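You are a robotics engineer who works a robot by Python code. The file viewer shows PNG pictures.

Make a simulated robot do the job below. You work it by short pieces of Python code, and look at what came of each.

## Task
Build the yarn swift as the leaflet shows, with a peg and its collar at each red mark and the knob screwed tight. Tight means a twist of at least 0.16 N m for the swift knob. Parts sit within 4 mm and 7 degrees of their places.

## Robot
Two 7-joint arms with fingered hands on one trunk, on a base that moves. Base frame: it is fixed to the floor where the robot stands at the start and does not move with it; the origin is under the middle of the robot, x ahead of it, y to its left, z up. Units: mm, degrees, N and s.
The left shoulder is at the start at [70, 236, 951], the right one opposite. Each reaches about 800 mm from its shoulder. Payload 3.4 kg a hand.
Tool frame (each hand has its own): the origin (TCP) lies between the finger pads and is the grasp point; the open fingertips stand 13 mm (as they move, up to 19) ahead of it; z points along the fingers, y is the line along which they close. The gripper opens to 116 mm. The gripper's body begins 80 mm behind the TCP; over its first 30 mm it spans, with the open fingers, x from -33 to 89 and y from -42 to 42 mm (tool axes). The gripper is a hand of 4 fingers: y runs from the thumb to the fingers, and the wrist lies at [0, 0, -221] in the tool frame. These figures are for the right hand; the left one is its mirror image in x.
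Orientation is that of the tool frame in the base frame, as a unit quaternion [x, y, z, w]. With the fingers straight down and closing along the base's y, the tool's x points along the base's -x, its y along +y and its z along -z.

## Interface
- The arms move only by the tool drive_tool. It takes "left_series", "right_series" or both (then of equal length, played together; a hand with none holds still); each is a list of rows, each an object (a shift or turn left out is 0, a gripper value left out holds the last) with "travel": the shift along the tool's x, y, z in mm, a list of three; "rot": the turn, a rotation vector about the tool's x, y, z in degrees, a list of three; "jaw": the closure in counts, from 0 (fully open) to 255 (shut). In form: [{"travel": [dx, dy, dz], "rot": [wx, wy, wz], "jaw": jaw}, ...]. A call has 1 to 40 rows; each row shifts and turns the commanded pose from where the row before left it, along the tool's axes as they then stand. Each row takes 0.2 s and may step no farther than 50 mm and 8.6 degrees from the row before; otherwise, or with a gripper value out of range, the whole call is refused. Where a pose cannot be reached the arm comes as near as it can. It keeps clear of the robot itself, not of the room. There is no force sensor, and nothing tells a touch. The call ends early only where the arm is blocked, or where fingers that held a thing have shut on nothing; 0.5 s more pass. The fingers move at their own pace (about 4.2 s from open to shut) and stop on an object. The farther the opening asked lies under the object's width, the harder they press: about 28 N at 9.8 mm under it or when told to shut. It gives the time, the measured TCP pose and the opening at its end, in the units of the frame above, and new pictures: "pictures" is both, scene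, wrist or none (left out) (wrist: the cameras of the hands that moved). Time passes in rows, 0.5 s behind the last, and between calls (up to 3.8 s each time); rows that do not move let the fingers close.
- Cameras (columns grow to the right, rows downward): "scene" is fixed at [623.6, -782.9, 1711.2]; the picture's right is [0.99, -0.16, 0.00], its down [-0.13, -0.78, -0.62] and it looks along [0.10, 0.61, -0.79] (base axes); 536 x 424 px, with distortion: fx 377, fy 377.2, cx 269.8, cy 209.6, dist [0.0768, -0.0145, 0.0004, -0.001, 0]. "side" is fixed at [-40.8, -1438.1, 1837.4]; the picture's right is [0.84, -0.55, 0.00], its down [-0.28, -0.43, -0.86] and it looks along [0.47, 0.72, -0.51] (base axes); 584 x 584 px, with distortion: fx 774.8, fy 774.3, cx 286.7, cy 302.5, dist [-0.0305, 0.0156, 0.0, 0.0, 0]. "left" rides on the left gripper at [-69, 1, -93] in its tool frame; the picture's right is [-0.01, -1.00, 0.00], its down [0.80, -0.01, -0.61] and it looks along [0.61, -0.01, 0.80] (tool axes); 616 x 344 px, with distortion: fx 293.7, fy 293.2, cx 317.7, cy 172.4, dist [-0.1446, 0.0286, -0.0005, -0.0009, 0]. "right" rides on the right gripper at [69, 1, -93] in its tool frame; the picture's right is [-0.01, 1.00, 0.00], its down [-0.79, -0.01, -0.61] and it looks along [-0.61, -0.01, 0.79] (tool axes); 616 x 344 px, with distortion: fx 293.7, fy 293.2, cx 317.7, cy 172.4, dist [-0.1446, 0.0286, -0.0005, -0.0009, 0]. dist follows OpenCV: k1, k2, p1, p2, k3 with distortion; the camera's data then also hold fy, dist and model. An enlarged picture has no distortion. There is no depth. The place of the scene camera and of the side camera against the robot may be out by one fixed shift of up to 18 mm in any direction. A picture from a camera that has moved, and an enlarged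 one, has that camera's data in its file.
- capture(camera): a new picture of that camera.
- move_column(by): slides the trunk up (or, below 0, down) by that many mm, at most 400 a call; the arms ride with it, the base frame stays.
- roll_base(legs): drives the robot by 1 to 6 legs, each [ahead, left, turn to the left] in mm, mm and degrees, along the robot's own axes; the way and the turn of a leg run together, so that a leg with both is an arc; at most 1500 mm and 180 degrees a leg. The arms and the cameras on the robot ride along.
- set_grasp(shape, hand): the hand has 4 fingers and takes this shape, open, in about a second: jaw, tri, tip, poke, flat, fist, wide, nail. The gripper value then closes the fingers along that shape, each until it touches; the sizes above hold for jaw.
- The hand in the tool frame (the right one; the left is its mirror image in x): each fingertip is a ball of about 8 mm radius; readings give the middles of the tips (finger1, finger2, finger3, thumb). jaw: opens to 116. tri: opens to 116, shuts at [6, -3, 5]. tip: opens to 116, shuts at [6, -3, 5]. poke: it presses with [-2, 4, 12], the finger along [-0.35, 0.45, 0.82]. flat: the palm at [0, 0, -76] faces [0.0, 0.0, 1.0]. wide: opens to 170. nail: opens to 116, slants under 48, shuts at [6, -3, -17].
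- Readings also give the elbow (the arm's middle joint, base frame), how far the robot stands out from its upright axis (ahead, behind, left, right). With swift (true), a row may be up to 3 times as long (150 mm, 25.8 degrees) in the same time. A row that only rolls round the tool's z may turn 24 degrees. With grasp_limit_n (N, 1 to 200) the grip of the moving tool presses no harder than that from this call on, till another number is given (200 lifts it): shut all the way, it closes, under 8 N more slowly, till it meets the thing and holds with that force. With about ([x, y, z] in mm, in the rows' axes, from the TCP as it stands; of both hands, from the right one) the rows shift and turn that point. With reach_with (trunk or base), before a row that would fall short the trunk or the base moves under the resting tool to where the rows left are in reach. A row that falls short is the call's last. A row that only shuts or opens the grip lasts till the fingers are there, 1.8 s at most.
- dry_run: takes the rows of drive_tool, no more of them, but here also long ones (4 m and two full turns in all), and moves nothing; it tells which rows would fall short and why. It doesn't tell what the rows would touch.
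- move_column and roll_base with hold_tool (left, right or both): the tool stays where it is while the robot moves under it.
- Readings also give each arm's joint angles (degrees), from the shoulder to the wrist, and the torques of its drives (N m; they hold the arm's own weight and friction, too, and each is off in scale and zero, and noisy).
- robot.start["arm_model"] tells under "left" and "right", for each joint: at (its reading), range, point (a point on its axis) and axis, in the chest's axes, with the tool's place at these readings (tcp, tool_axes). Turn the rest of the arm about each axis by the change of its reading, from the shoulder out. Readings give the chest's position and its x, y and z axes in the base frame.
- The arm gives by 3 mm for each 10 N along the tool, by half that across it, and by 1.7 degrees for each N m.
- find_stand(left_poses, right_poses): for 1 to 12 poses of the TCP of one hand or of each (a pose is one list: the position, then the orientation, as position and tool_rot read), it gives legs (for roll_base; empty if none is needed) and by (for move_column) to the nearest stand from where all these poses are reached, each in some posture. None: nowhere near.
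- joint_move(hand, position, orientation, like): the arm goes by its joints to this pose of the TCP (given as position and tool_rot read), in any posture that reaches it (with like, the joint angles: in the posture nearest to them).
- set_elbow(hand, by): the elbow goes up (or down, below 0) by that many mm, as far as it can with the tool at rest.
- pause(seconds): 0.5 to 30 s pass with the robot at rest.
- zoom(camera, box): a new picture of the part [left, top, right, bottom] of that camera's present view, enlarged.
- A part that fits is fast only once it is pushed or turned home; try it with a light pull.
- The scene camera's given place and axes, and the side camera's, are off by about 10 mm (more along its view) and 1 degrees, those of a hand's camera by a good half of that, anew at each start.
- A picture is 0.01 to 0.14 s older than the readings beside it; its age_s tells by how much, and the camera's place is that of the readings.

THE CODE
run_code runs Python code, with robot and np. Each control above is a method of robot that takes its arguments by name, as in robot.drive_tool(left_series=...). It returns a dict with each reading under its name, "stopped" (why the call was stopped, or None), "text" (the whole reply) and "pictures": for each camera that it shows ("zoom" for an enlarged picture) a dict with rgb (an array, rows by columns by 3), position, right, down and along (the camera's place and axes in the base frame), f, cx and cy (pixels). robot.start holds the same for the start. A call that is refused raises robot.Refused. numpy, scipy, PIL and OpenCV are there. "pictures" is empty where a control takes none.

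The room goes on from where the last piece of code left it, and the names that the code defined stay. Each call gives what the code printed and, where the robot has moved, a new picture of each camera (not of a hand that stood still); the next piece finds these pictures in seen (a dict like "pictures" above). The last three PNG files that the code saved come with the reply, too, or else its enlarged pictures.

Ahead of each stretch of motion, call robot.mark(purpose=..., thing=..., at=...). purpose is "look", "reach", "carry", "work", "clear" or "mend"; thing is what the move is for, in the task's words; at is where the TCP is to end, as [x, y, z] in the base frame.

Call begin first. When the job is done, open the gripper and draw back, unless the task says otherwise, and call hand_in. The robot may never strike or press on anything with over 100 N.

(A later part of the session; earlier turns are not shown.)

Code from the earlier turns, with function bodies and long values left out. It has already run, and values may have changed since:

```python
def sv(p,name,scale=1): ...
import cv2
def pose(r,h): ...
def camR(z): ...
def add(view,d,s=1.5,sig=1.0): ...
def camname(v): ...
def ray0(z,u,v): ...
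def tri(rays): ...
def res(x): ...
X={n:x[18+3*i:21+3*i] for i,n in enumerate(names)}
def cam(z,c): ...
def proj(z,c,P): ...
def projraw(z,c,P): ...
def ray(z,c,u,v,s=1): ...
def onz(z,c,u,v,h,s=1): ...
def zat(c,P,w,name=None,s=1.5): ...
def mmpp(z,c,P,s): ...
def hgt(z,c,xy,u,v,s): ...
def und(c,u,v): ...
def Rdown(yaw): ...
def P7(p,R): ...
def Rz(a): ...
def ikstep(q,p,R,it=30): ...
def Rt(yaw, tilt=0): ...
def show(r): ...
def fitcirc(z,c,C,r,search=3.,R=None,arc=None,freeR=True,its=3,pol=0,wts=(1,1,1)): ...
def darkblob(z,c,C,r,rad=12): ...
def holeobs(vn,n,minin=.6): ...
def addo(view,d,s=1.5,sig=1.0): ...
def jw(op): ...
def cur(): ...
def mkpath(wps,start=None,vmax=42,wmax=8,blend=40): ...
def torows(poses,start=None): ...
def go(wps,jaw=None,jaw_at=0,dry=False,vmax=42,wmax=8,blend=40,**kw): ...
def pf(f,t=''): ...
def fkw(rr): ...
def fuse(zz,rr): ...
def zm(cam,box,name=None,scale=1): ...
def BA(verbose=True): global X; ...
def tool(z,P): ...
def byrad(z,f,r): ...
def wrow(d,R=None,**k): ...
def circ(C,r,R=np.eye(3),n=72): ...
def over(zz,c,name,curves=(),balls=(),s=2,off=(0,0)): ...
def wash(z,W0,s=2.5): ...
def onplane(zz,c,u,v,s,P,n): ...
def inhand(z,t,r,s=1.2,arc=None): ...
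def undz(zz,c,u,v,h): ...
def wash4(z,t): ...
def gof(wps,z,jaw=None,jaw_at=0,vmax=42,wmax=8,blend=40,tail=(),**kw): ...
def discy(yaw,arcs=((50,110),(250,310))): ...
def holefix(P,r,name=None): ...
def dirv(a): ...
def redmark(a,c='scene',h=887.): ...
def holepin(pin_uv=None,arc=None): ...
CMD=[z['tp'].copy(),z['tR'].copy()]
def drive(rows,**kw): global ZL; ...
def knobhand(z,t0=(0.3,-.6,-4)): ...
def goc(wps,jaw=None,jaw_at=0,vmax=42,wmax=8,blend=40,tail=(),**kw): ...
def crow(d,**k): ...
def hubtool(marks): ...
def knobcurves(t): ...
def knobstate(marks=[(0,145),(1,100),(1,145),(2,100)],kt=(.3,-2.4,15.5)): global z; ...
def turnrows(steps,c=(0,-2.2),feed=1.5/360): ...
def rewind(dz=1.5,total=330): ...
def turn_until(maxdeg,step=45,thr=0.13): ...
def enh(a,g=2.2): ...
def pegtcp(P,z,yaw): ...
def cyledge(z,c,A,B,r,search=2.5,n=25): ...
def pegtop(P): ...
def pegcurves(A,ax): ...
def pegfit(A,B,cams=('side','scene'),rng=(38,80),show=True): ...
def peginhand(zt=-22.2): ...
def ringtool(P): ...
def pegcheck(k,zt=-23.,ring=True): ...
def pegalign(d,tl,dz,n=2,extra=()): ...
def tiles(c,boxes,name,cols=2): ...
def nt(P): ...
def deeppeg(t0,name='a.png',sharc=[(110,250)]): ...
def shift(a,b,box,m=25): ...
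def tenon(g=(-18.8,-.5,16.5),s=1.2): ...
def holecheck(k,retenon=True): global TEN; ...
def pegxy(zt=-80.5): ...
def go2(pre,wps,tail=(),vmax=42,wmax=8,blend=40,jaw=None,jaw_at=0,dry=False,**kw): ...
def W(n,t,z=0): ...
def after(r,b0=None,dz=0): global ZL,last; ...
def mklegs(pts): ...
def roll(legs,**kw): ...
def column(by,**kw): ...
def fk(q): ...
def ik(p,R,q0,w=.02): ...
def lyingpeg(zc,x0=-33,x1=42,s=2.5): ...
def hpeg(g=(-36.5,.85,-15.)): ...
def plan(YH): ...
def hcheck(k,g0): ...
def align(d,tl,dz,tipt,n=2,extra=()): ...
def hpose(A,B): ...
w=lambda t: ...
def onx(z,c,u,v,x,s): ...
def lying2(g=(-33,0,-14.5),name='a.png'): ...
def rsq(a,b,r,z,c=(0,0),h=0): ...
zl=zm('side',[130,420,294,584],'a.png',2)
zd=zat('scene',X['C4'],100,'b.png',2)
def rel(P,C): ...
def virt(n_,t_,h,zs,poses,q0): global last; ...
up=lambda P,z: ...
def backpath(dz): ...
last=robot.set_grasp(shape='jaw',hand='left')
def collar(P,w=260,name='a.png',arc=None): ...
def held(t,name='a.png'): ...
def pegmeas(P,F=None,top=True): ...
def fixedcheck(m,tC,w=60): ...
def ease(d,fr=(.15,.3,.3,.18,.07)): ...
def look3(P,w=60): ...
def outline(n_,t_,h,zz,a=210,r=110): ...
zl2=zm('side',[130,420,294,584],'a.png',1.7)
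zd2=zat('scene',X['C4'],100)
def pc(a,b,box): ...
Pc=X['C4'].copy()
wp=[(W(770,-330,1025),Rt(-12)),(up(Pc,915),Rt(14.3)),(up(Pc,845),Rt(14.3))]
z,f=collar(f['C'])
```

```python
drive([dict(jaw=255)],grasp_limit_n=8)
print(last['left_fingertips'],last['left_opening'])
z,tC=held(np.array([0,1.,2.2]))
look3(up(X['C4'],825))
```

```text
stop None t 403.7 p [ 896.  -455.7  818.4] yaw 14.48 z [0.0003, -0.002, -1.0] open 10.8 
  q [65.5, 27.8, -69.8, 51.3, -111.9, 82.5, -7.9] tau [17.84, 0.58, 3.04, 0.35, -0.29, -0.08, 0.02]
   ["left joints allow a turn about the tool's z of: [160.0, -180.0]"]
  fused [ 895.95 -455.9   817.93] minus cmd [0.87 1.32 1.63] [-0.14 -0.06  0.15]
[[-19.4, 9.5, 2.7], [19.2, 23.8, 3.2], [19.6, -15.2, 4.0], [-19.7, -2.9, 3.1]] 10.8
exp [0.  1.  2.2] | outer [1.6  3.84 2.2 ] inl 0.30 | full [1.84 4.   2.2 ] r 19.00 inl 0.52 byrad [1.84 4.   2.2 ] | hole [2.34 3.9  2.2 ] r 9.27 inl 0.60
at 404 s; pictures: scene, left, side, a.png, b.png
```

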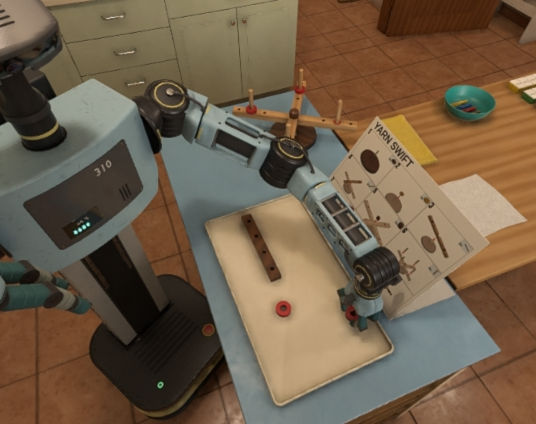

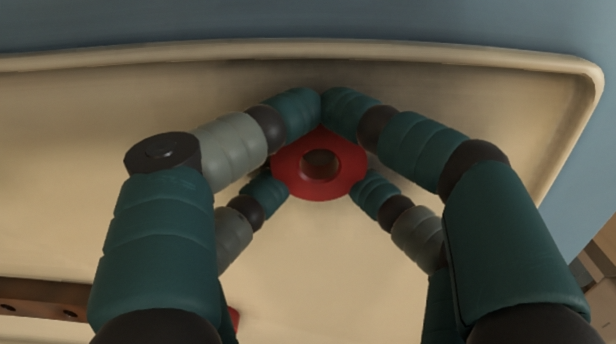

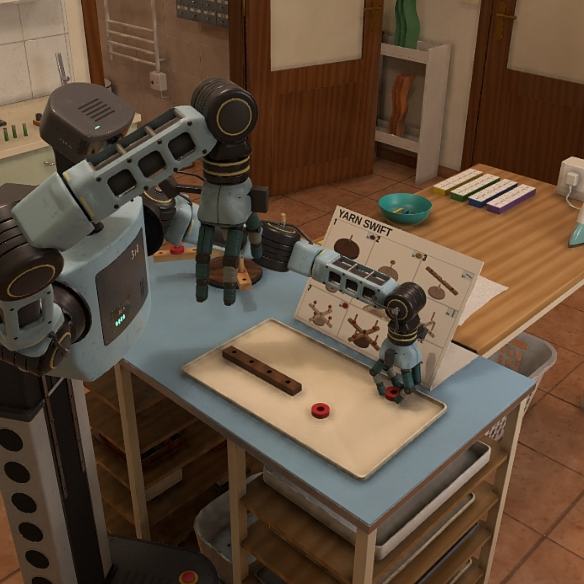

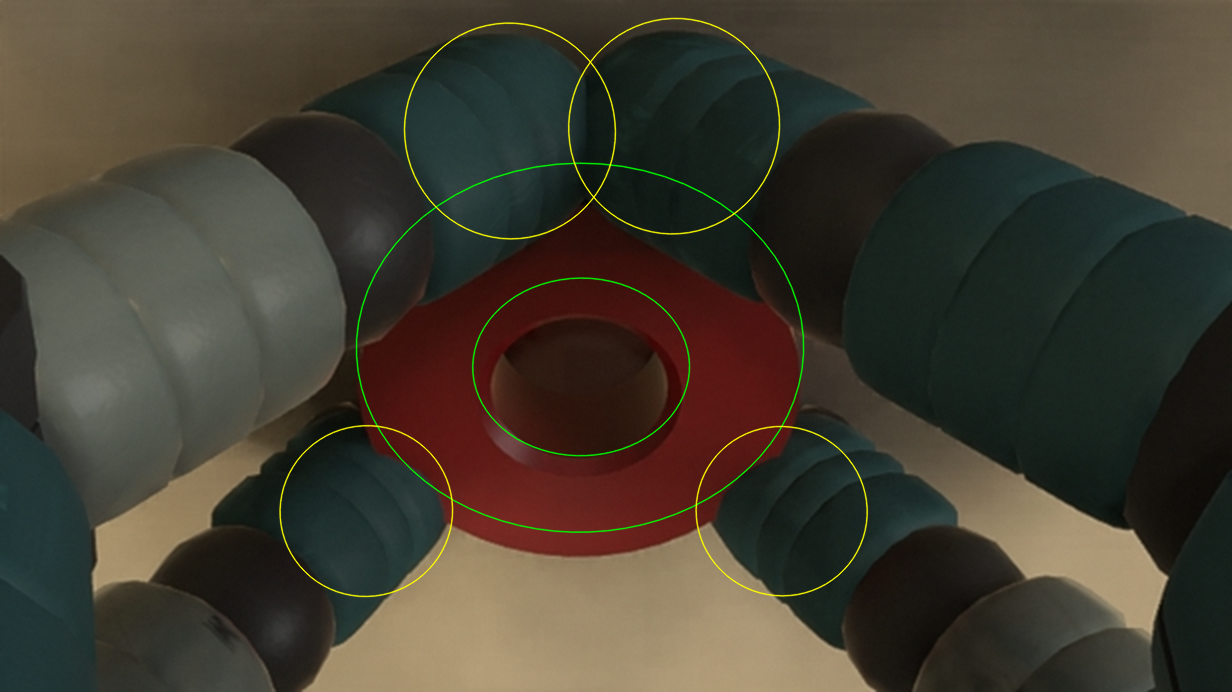

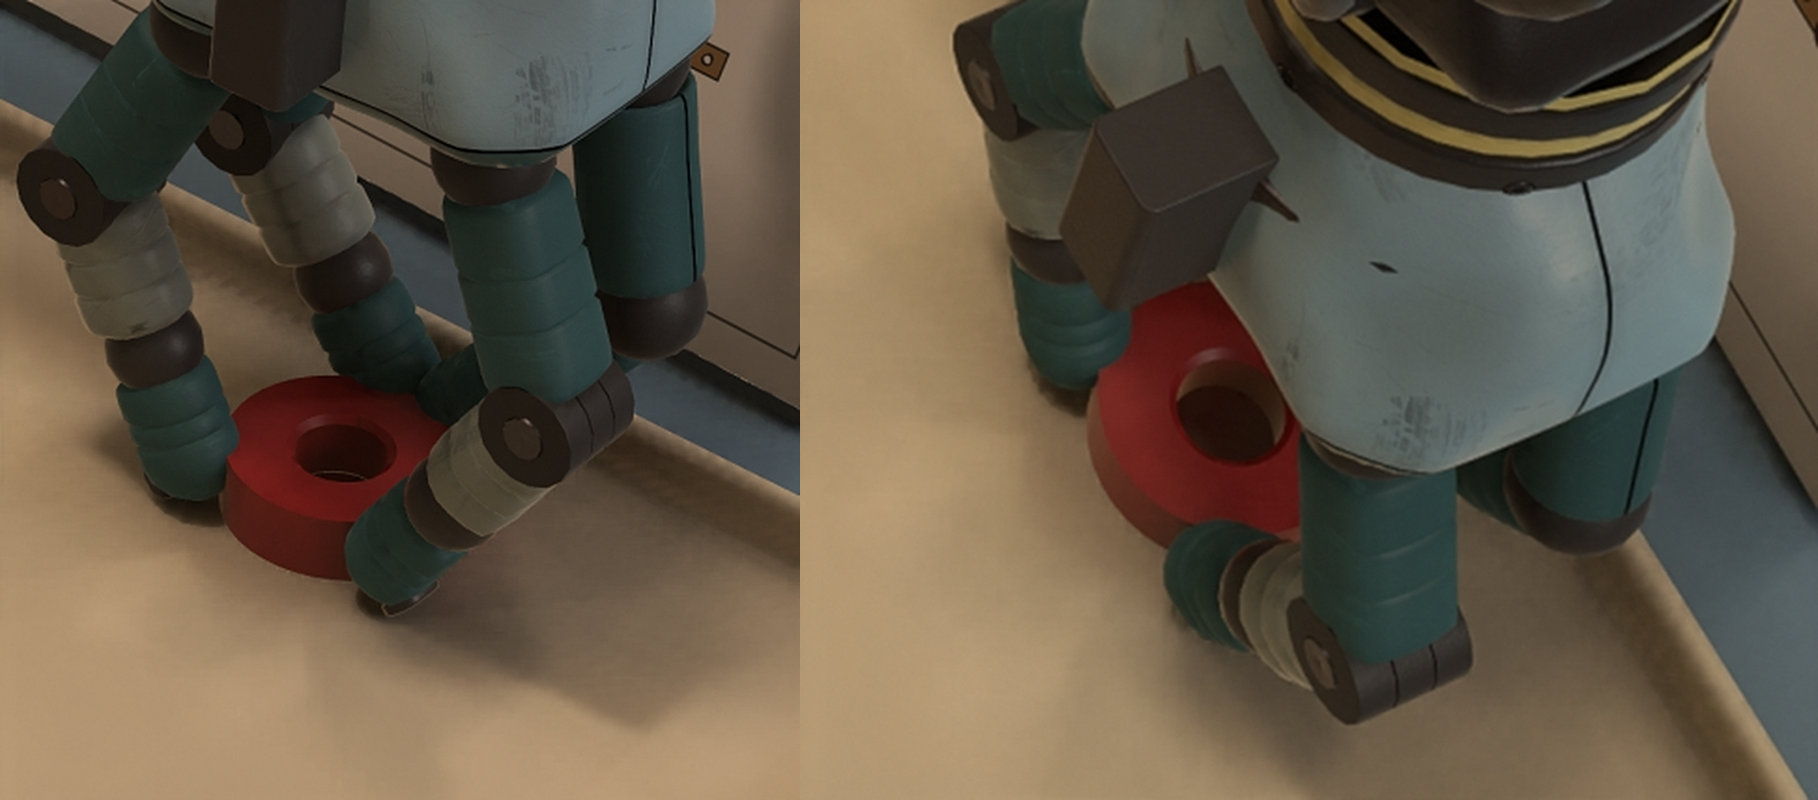

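```python
def held2(t,name='a.png'):
    P=ZL['tp']+ZL['tR']@t;z=zm('left',[230,105,410,205])
    f=fitcirc(z,'left',P,19,1.5,R=z['tR'],arc=[(-35,35),(72,100),(-100,-72)],freeR=False)
    f=fitcirc(z,'left',f['C'],19,.6,R=z['tR'],arc=[(-35,35),(72,100),(-100,-72)])
    C=byrad(z,f,19);zt=z['tR'][:,2]
    print('outer',tool(z,C),'inl %.2f'%f['inl'])
    over(z,'left',name,[circ(C,19),circ(C,8.9),circ(C+zt*1.4,7.5),circ(C+zt*10.6,7.5)],s=2)
    return z,tool(z,C)
za,tC=held2(np.array([4.7,4,2.2]),'c.png')
robot.mark(purpose='carry',thing='collar',at=[1009.,168.,905.])
drive([dict(travel=[0,0,-4]),dict(travel=[0,0,-8])])
zb,t2=held2(tC);print(last['left_fingertips'])
print('hole shift px',shift(za,zb,(230,150,380,280)),'rim',shift(za,zb,(240,300,380,335),m=6))
look3(ZL['tp'])
```

```text
outer [4.42 4.04 1.48] inl 1.00
stop None t 404.7 p [ 895.8 -456.1  828.9] yaw 14.48 z [0.0022, -0.0017, -1.0] open 10.7 
  q [66.1, 28.9, -69.6, 53.6, -111.8, 83.8, -6.8] tau [20.03, 0.54, 4.08, 0.36, -0.13, 0.3, -0.04]
   ["left joints allow a turn about the tool's z of: [160.0, -180.0]"]
  fused [ 895.02 -456.38  828.89] minus cmd [-0.06  0.83  0.59] [-0.18 -0.15  0.14]
outer [4.39 3.82 1.76] inl 0.98
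[[-19.4, 9.5, 2.7], [19.1, 23.7, 4.8], [19.6, -15.2, 4.0], [-19.2, -3.2, 2.0]]
hole shift px (np.float64(2.0384574458003044), np.float64(-0.6983027160167694), np.float32(0.77093005)) rim (np.float64(1.705014318227768), np.float64(-1.7381696701049805), np.float32(0.9903307))
at 405 s; pictures: scene, left, side, c.png, a.png, b.png
```

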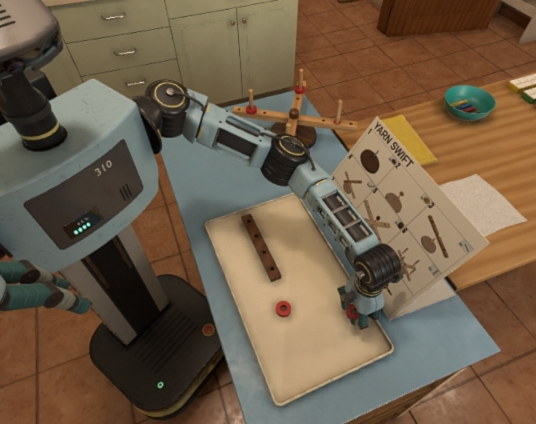

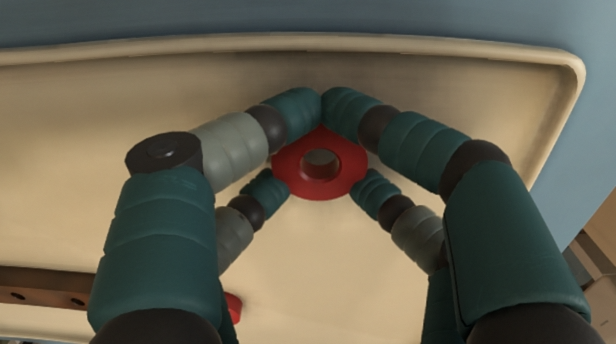

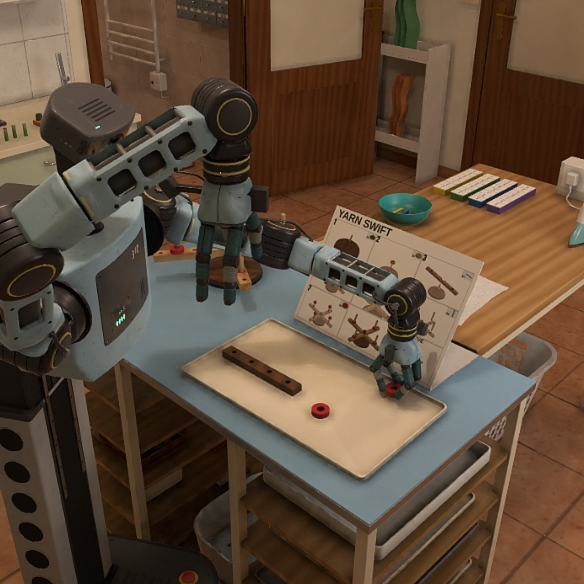

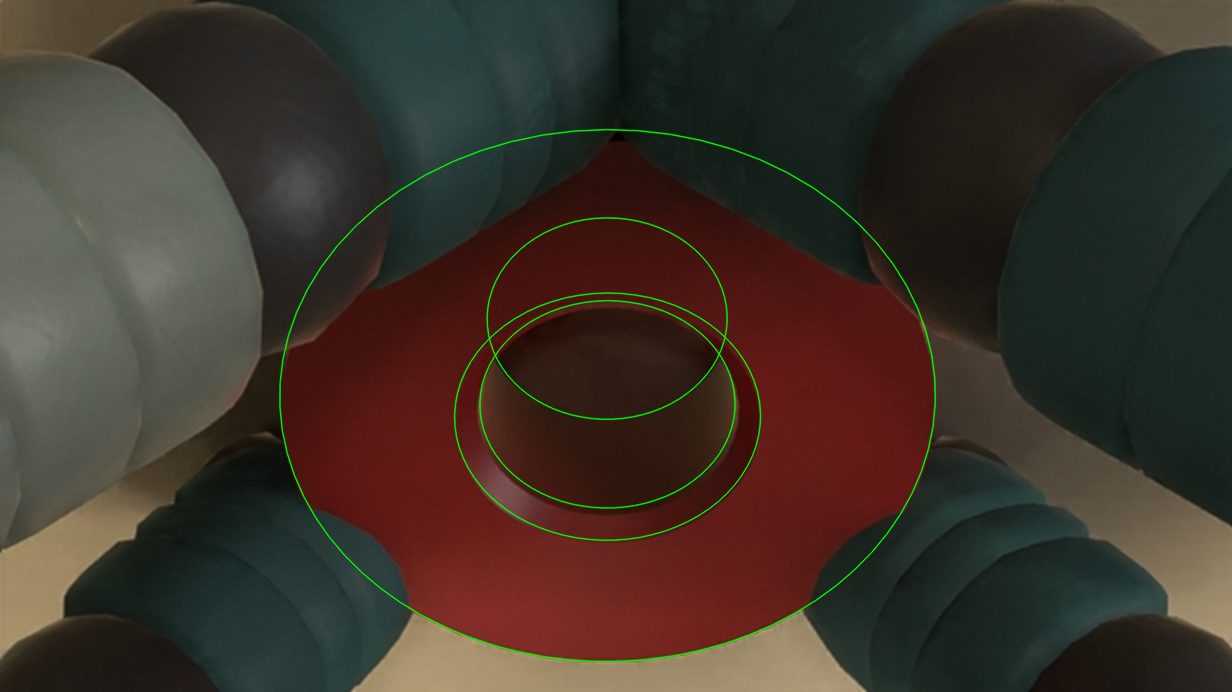

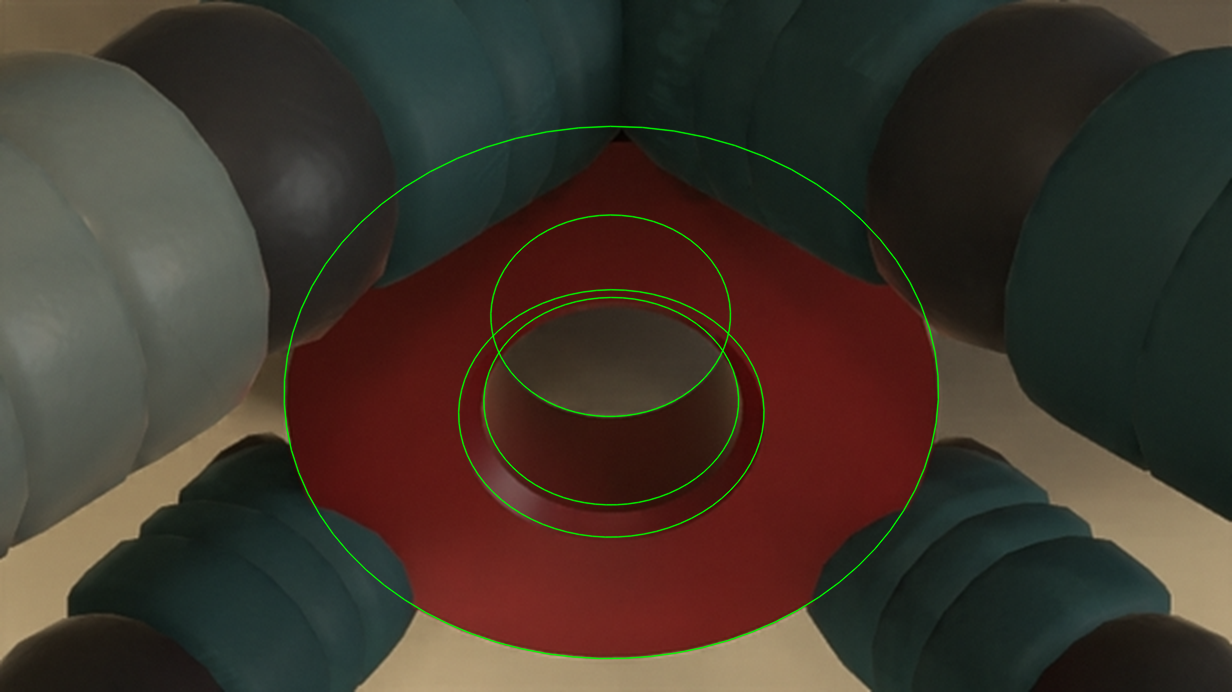

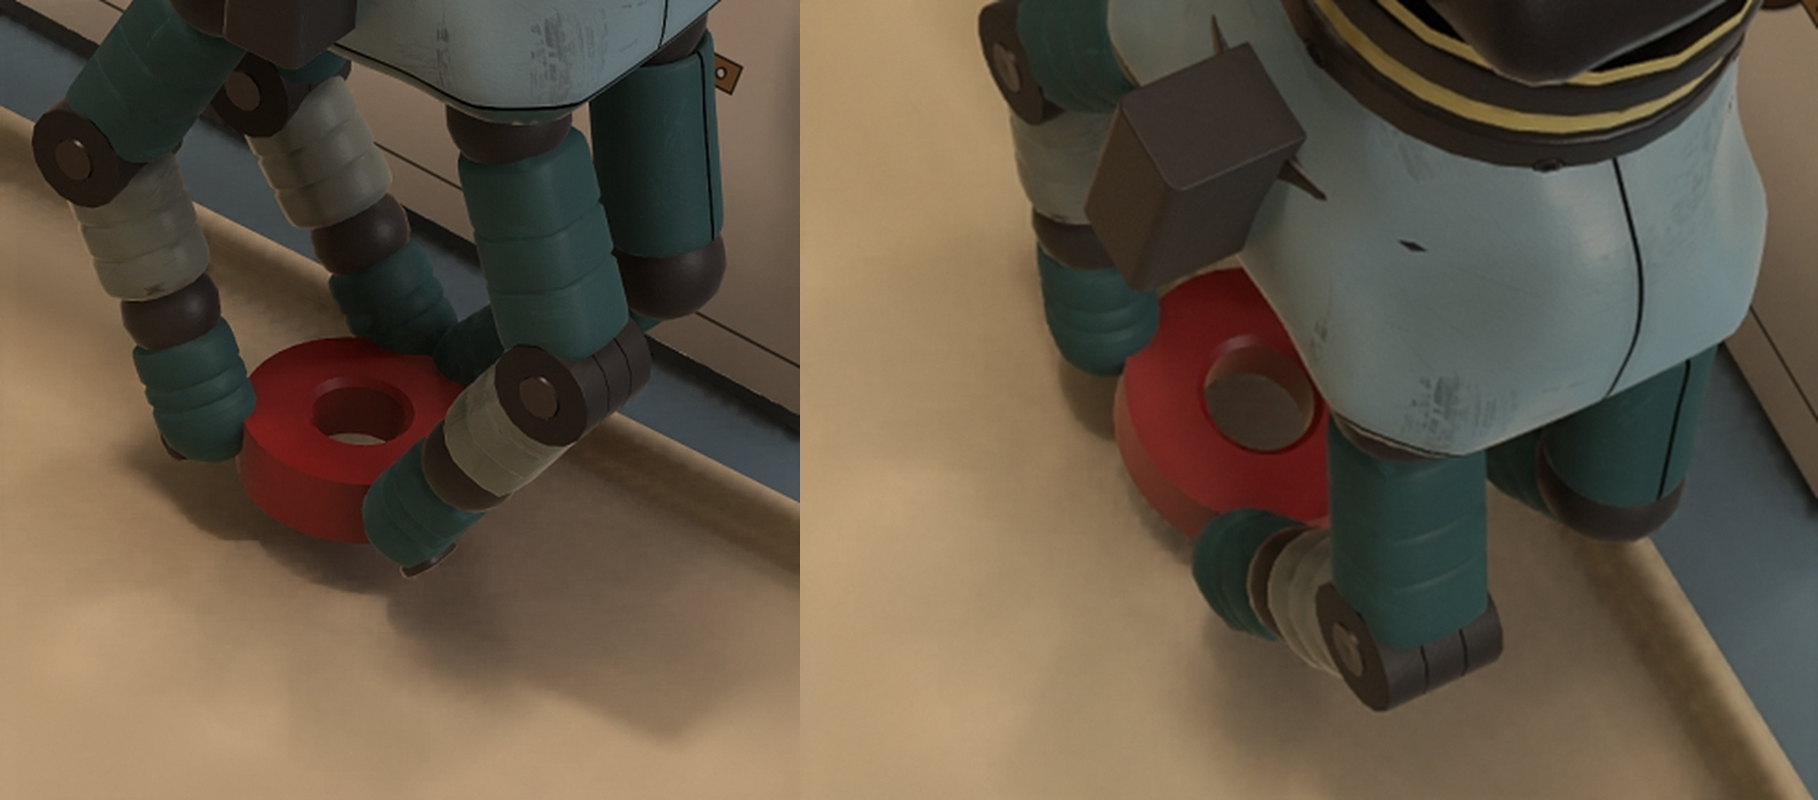

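```python
last=robot.pause(seconds=1.)
zc_,t3=held2(t2);print(last['left_fingertips'])
print('hole shift px',shift(zb,zc_,(230,150,380,280)),'rim',shift(zb,zc_,(240,300,380,335),m=6),'near',shift(zb,zc_,(295,58,328,85),m=6))
```

```text
outer [4.34 3.82 1.71] inl 0.95
[[-19.4, 9.5, 2.7], [19.1, 23.7, 4.8], [19.6, -15.2, 4.0], [-19.2, -3.2, 2.0]]
hole shift px (np.float64(0.00847669318318367), np.float64(0.021602265536785126), np.float32(0.9951303)) rim (np.float64(-0.011962893418967724), np.float64(0.010863912291824818), np.float32(0.9995358)) near (np.float64(-0.011629031971096992), np.float64(-0.00609188387170434), np.float32(0.9929547))
at 406 s; pictures: scene, side, a.png
```

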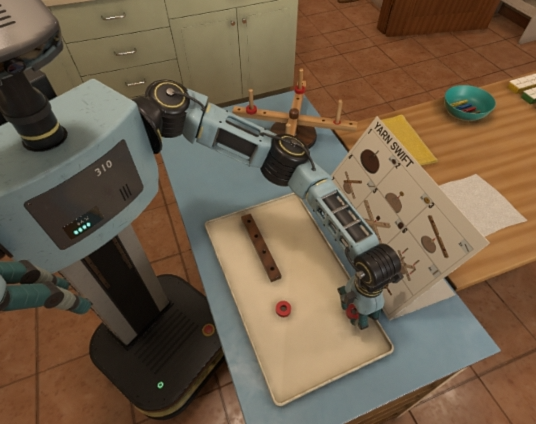

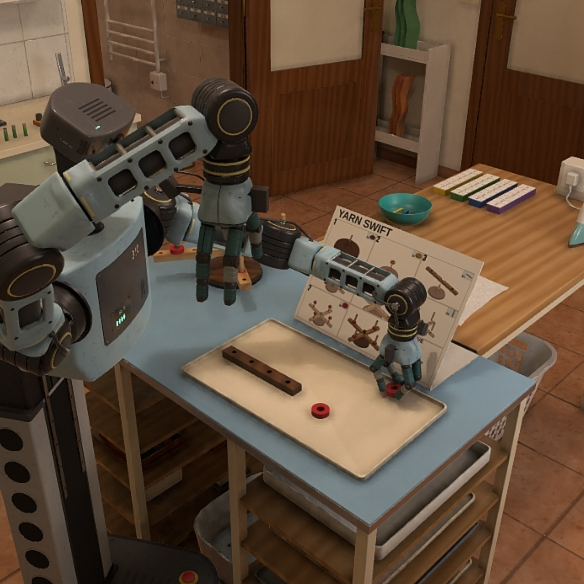

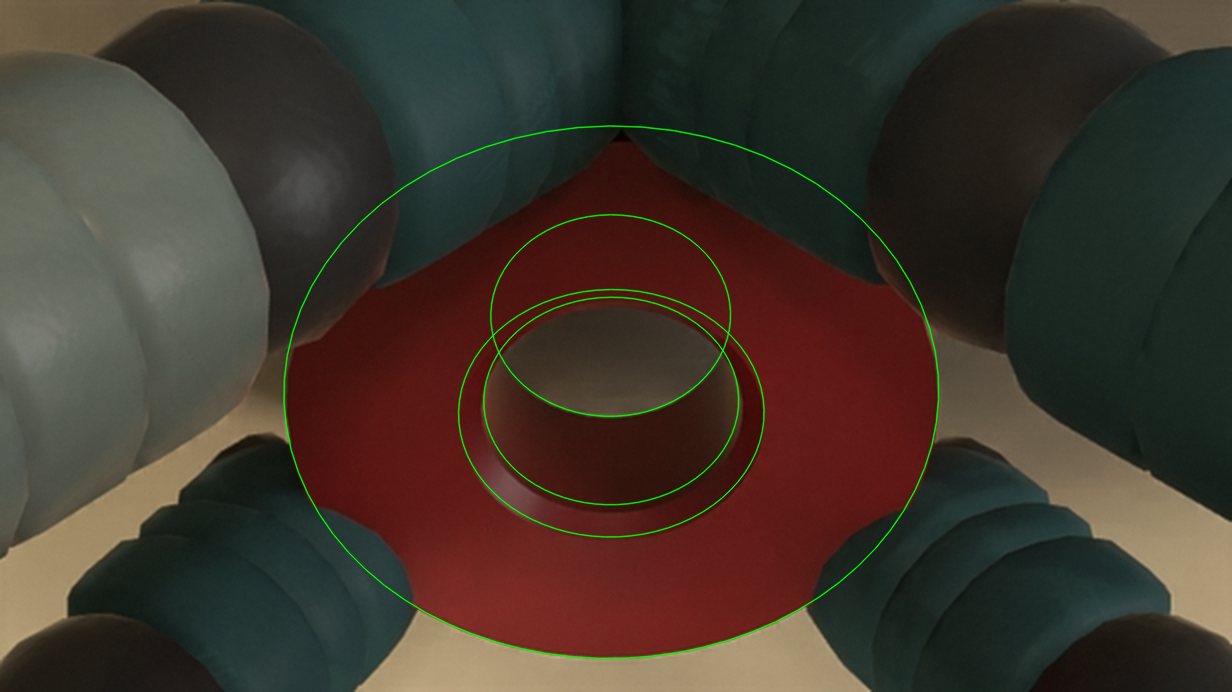

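```python
tC=np.array([4.6,3.82,1.9])
R1=Rt(-19.5);o=R1@np.r_[tC[:2],0]
Pk=np.array([1009.3,168.,970.])
wp=[(up(CMD[0],900),CMD[1]),(W(790,-480,1030),Rt(5)),(W(850,-200,1060),Rt(-10)),(up(Pk-o,1060),R1)]
go2([dict(travel=[0,0,-8])],wp,tail=ease([0,0,155]),blend=70,vmax=40,dry=True)
go2([dict(travel=[0,0,-8])],wp,blend=70,vmax=40)
z,t3=held2(tC,'c.png')
print(tool(z,Pk))
m=pegmeas(Pk);print(m['top'],m['foot']);fixedcheck(m,tC,80)
```

```text
28 every row is in reach
left fingertips at the last pose, as now bent (base frame): [[1033.0, 166.0, 904.0], [1002.0, 191.0, 902.0], [989.0, 155.0, 902.0], [1029.0, 154.0, 904.0]]
stop None t 411.0 p [1012.4  162.5 1059.2] yaw -19.58 z [0.0023, 0.0016, -1.0] open 10.7 
  q [62.6, 95.3, -42.1, 42.4, -104.0, 105.3, -116.7] tau [3.05, 4.4, 3.32, 0.36, -0.09, 0.24, 0.05]
   ["left joints allow a turn about the tool's z of: [50.0, -290.0]"]
  fused [1011.7   162.6  1059.36] minus cmd [-0.66 -0.27 -0.64] [ 0.08 -0.1  -0.08]
23 [[-19.4, 9.5, 2.7], [19.1, 23.7, 4.8], [19.1, -17.4, 3.9], [-19.2, -3.2, 2.0]]
outer [4.46 3.76 1.85] inl 1.00
[ 4.18  4.11 89.36]
chamfer [ 6.01  3.61 91.76] r 6.92 inl 0.59 | top [ 6.25  3.16 89.36] r 4.69 inl 0.55
foot [  4.77   1.11 172.36] r 12.40 inl 1.00
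[1007.03  167.8   970.  ] [1007.88  165.49  886.99]
at 411 s; pictures: scene, left, side, c.png, a.png, b.png
```

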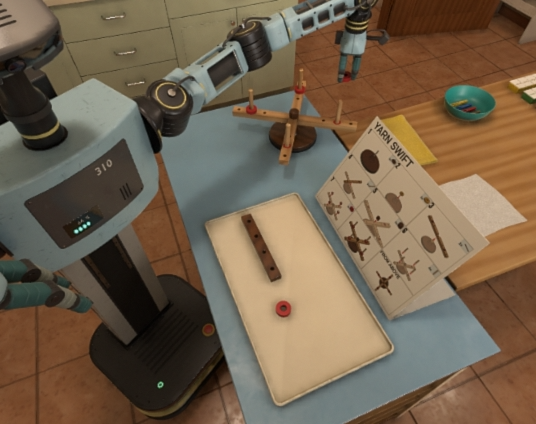

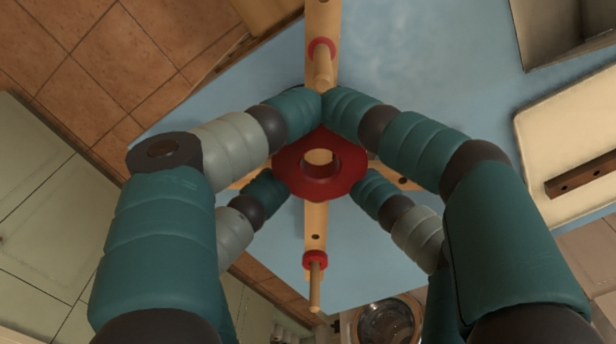

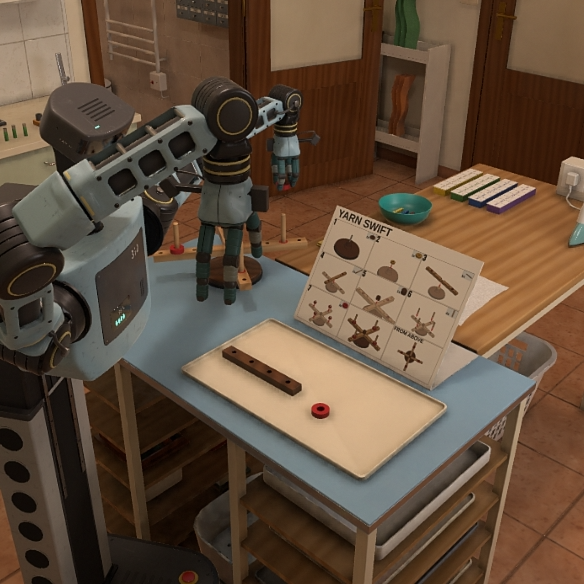

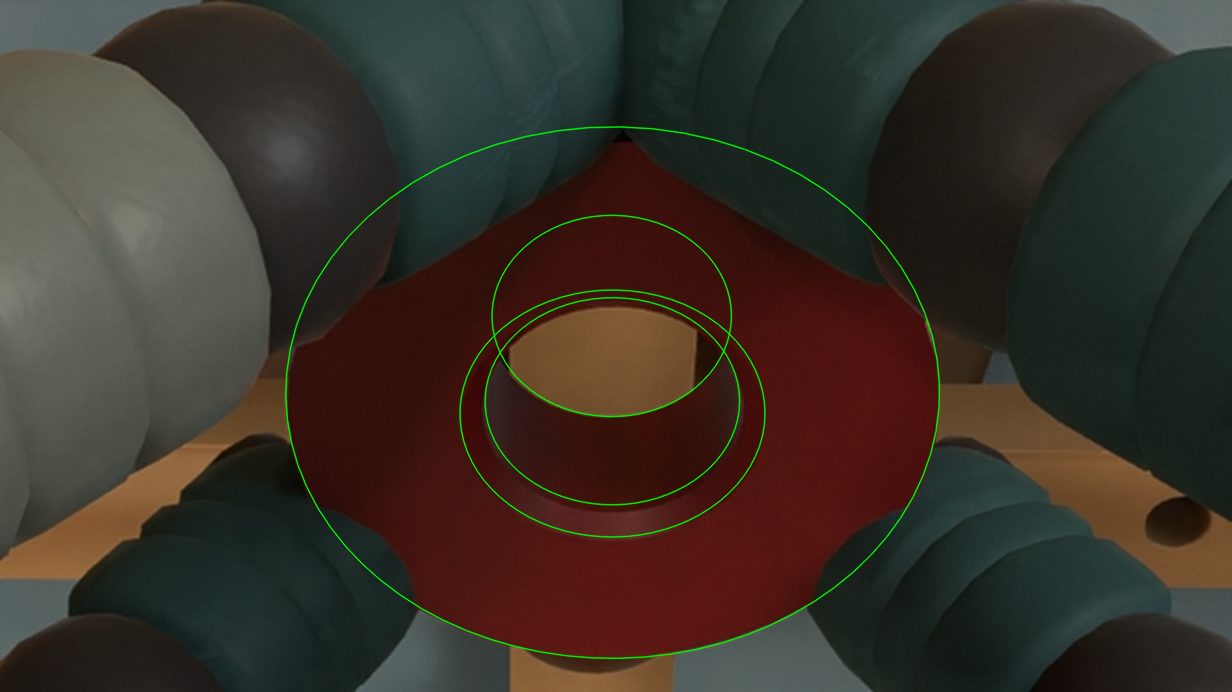

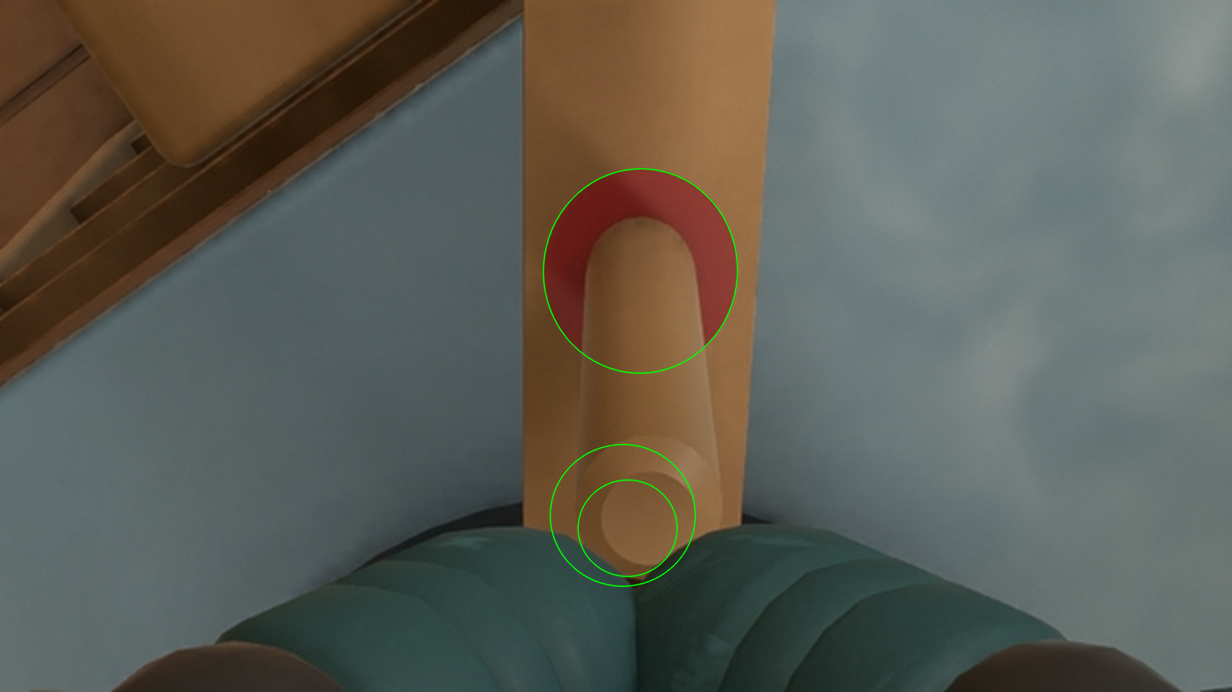

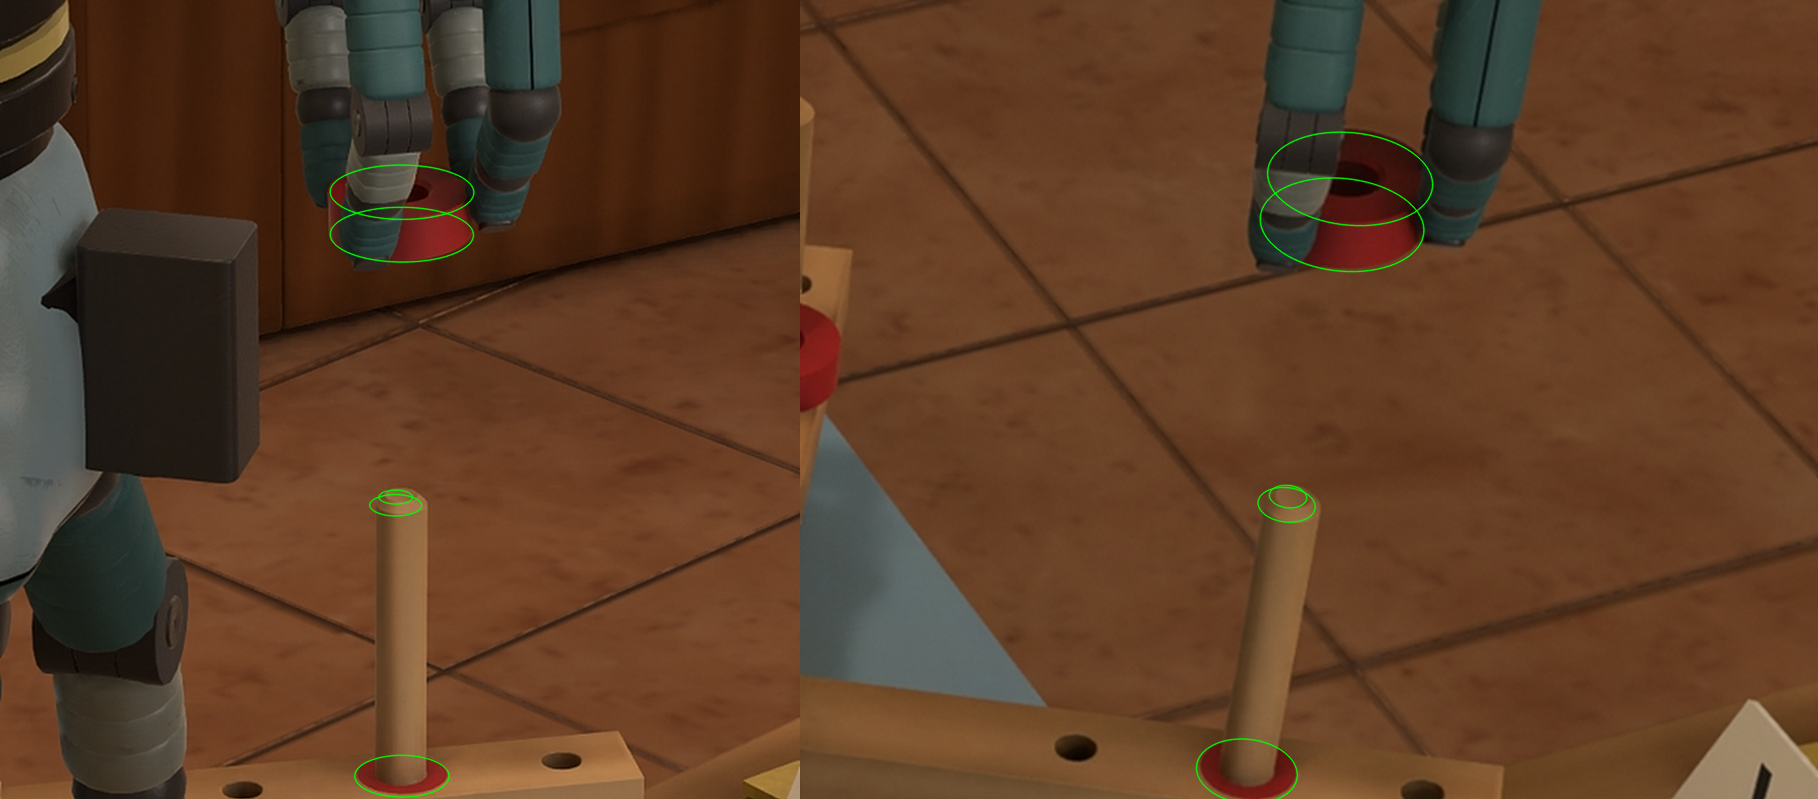

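```python
m=pegmeas(onz(m['z'],'left',648,518,970,2),m['foot']);tp=tool(m['z'],m['top']);print(m['top'],tp)
assert abs(tp[1]-1.1)<.6 and abs(tp[0]-5.2)<.7
drive(ease([tp[0]-.3-tC[0],tp[1]-tC[1],tp[2]-14-4],fr=(.12,.24,.26,.21,.12,.05)))
m2=pegmeas(m['top'],m['foot'],top=False)
print('top now',tool(m2['z'],m2['foot']+m['top']-m['foot']),'collar',tC)
fixedcheck(m,tC,60)
zat('left',ZL['tp']+ZL['tR']@tC,140,'c.png',1.3);
```

```text
chamfer [ 5.24  1.15 91.76] r 7.02 inl 0.84 | top [ 5.3   1.15 89.36] r 4.52 inl 0.94
foot [  4.79   1.11 172.36] r 12.40 inl 1.00
[1007.25  165.58  970.  ] [ 5.3   1.15 89.36]
stop None t 413.4 p [1010.1  160.4  990.5] yaw -19.45 z [0.003, 0.0056, -1.0] open 10.7 
  q [58.9, 100.9, -64.3, 49.4, -82.7, 89.6, -113.0] tau [2.97, 5.23, 3.94, -1.25, -0.11, 0.21, 0.05]
   ["left joints allow a turn about the tool's z of: [60.0, -280.0]"]
  fused [1010.19  160.28  990.29] minus cmd [-0.91 -0.2   1.65] [ 0.2  -0.17  0.03]
foot [  3.73   3.36 103.31] r 12.42 inl 0.97
top now [ 4.2  3.6 20.3] collar [4.6  3.82 1.9 ]
at 413 s; pictures: scene, left, side, a.png, b.png, c.png
```

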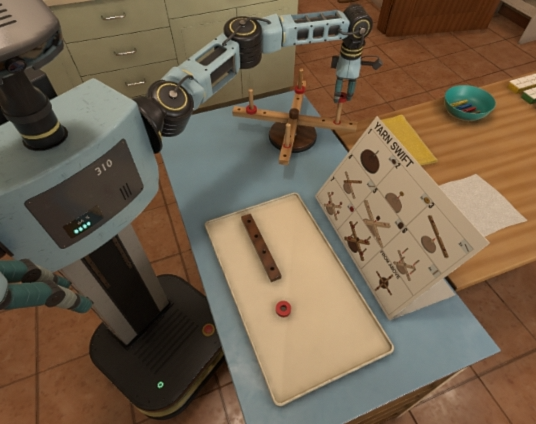

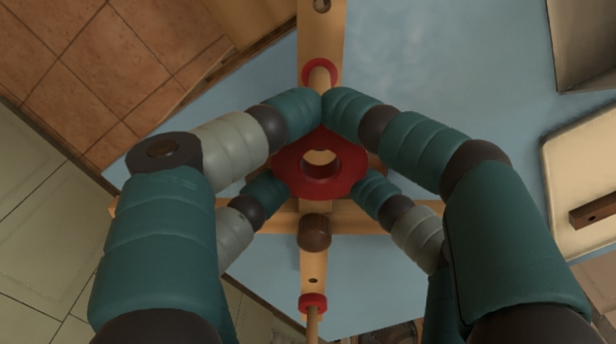

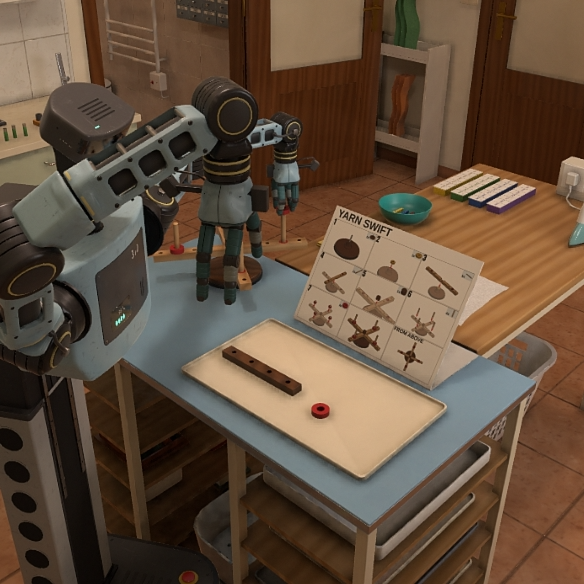

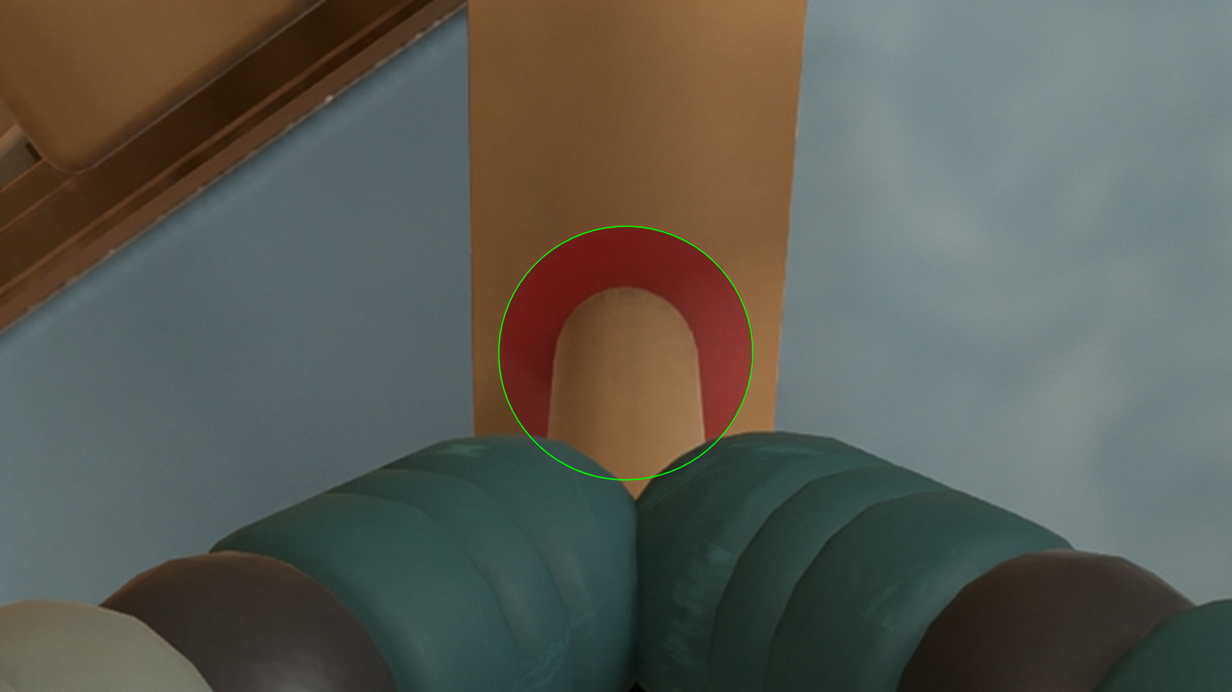

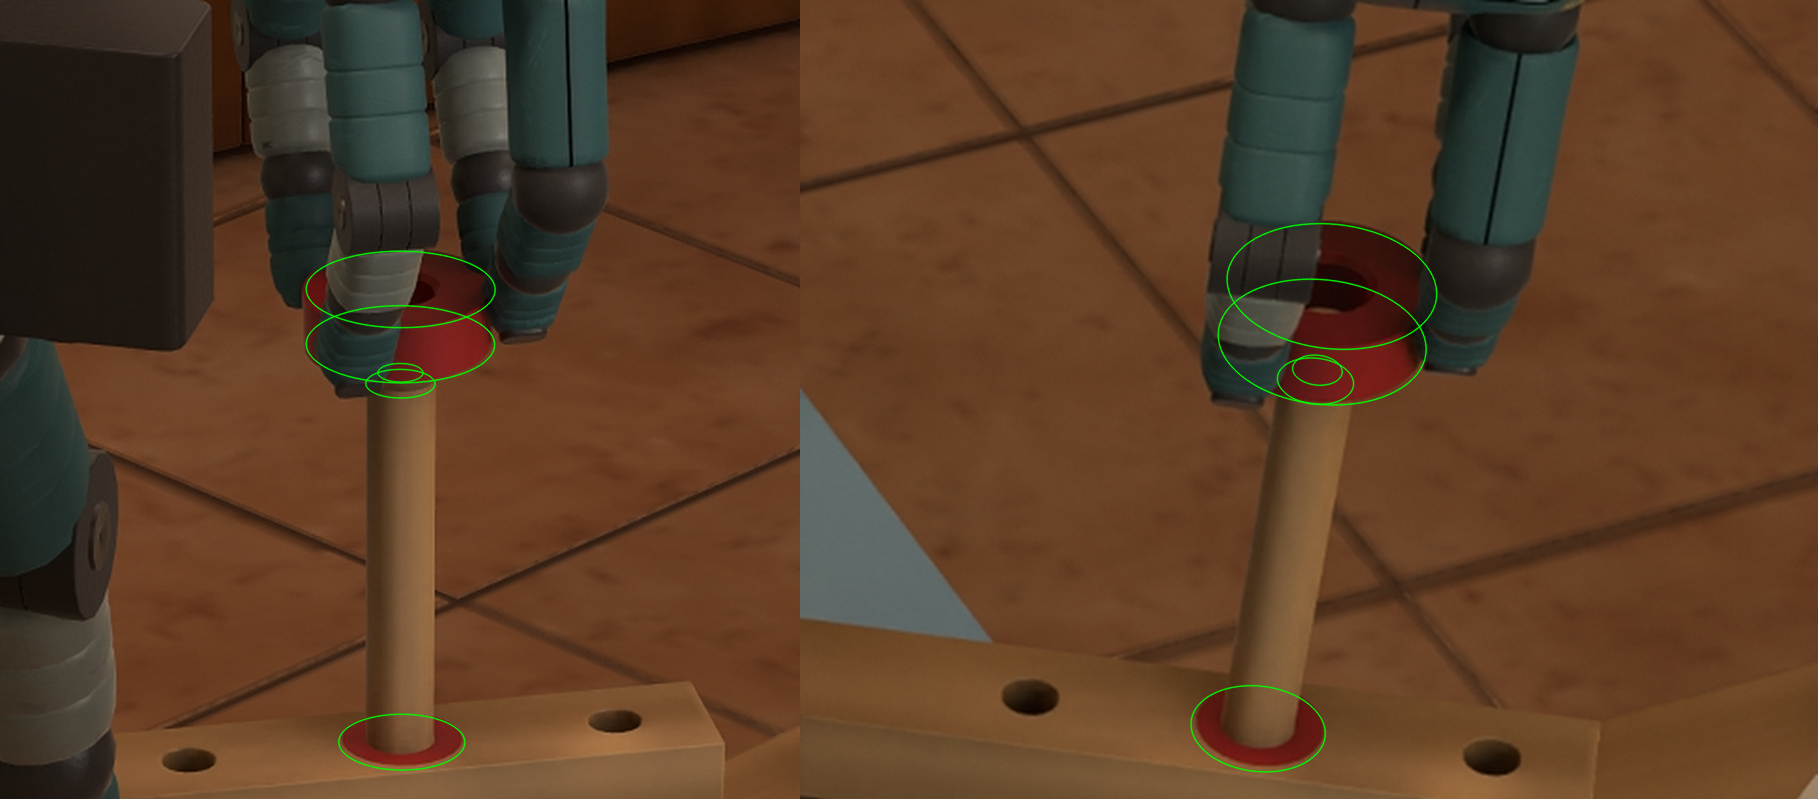

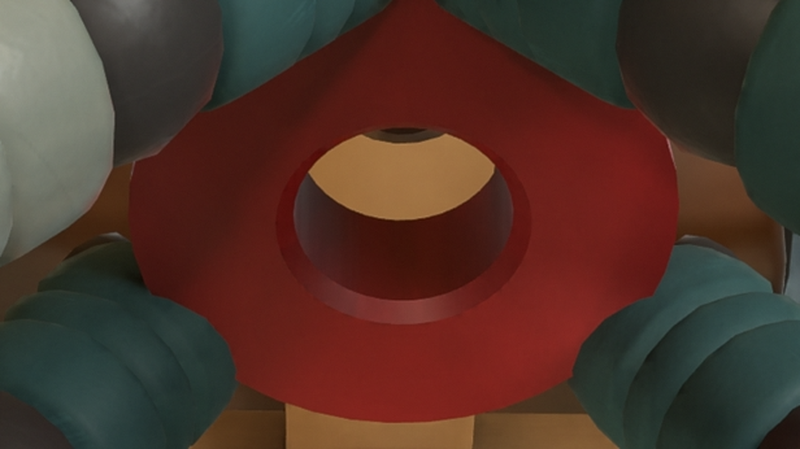

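```python
drive([dict(travel=[-.3,-.1,4]),dict(travel=[0,0,4]),dict(travel=[0,0,5]),dict(travel=[0,0,8])])
z,t3=held2(tC,'c.png')
m2=pegmeas(m['top'],m['foot'],top=False)
fixedcheck(m,tC,60);print(tool(ZL,m['foot']))
```

```text
stop None t 414.7 p [1012.   159.8  970.4] yaw -19.70 z [0.0023, 0.0016, -1.0] open 10.7 
  q [58.0, 100.4, -68.4, 49.2, -79.5, 85.9, -113.4] tau [2.73, 5.23, 3.63, -1.59, -0.16, 0.15, 0.01]
   ["left joints allow a turn about the tool's z of: [50.0, -280.0]"]
  fused [1011.5   160.48  970.1 ] minus cmd [0.16 0.2  2.46] [ 0.05 -0.1  -0.09]
outer [4.35 3.76 1.75] inl 1.00
foot [ 5.22  3.47 83.11] r 12.48 inl 0.86
[ 5.22  3.38 83.11]
at 415 s; pictures: scene, left, side, c.png, a.png, b.png
```

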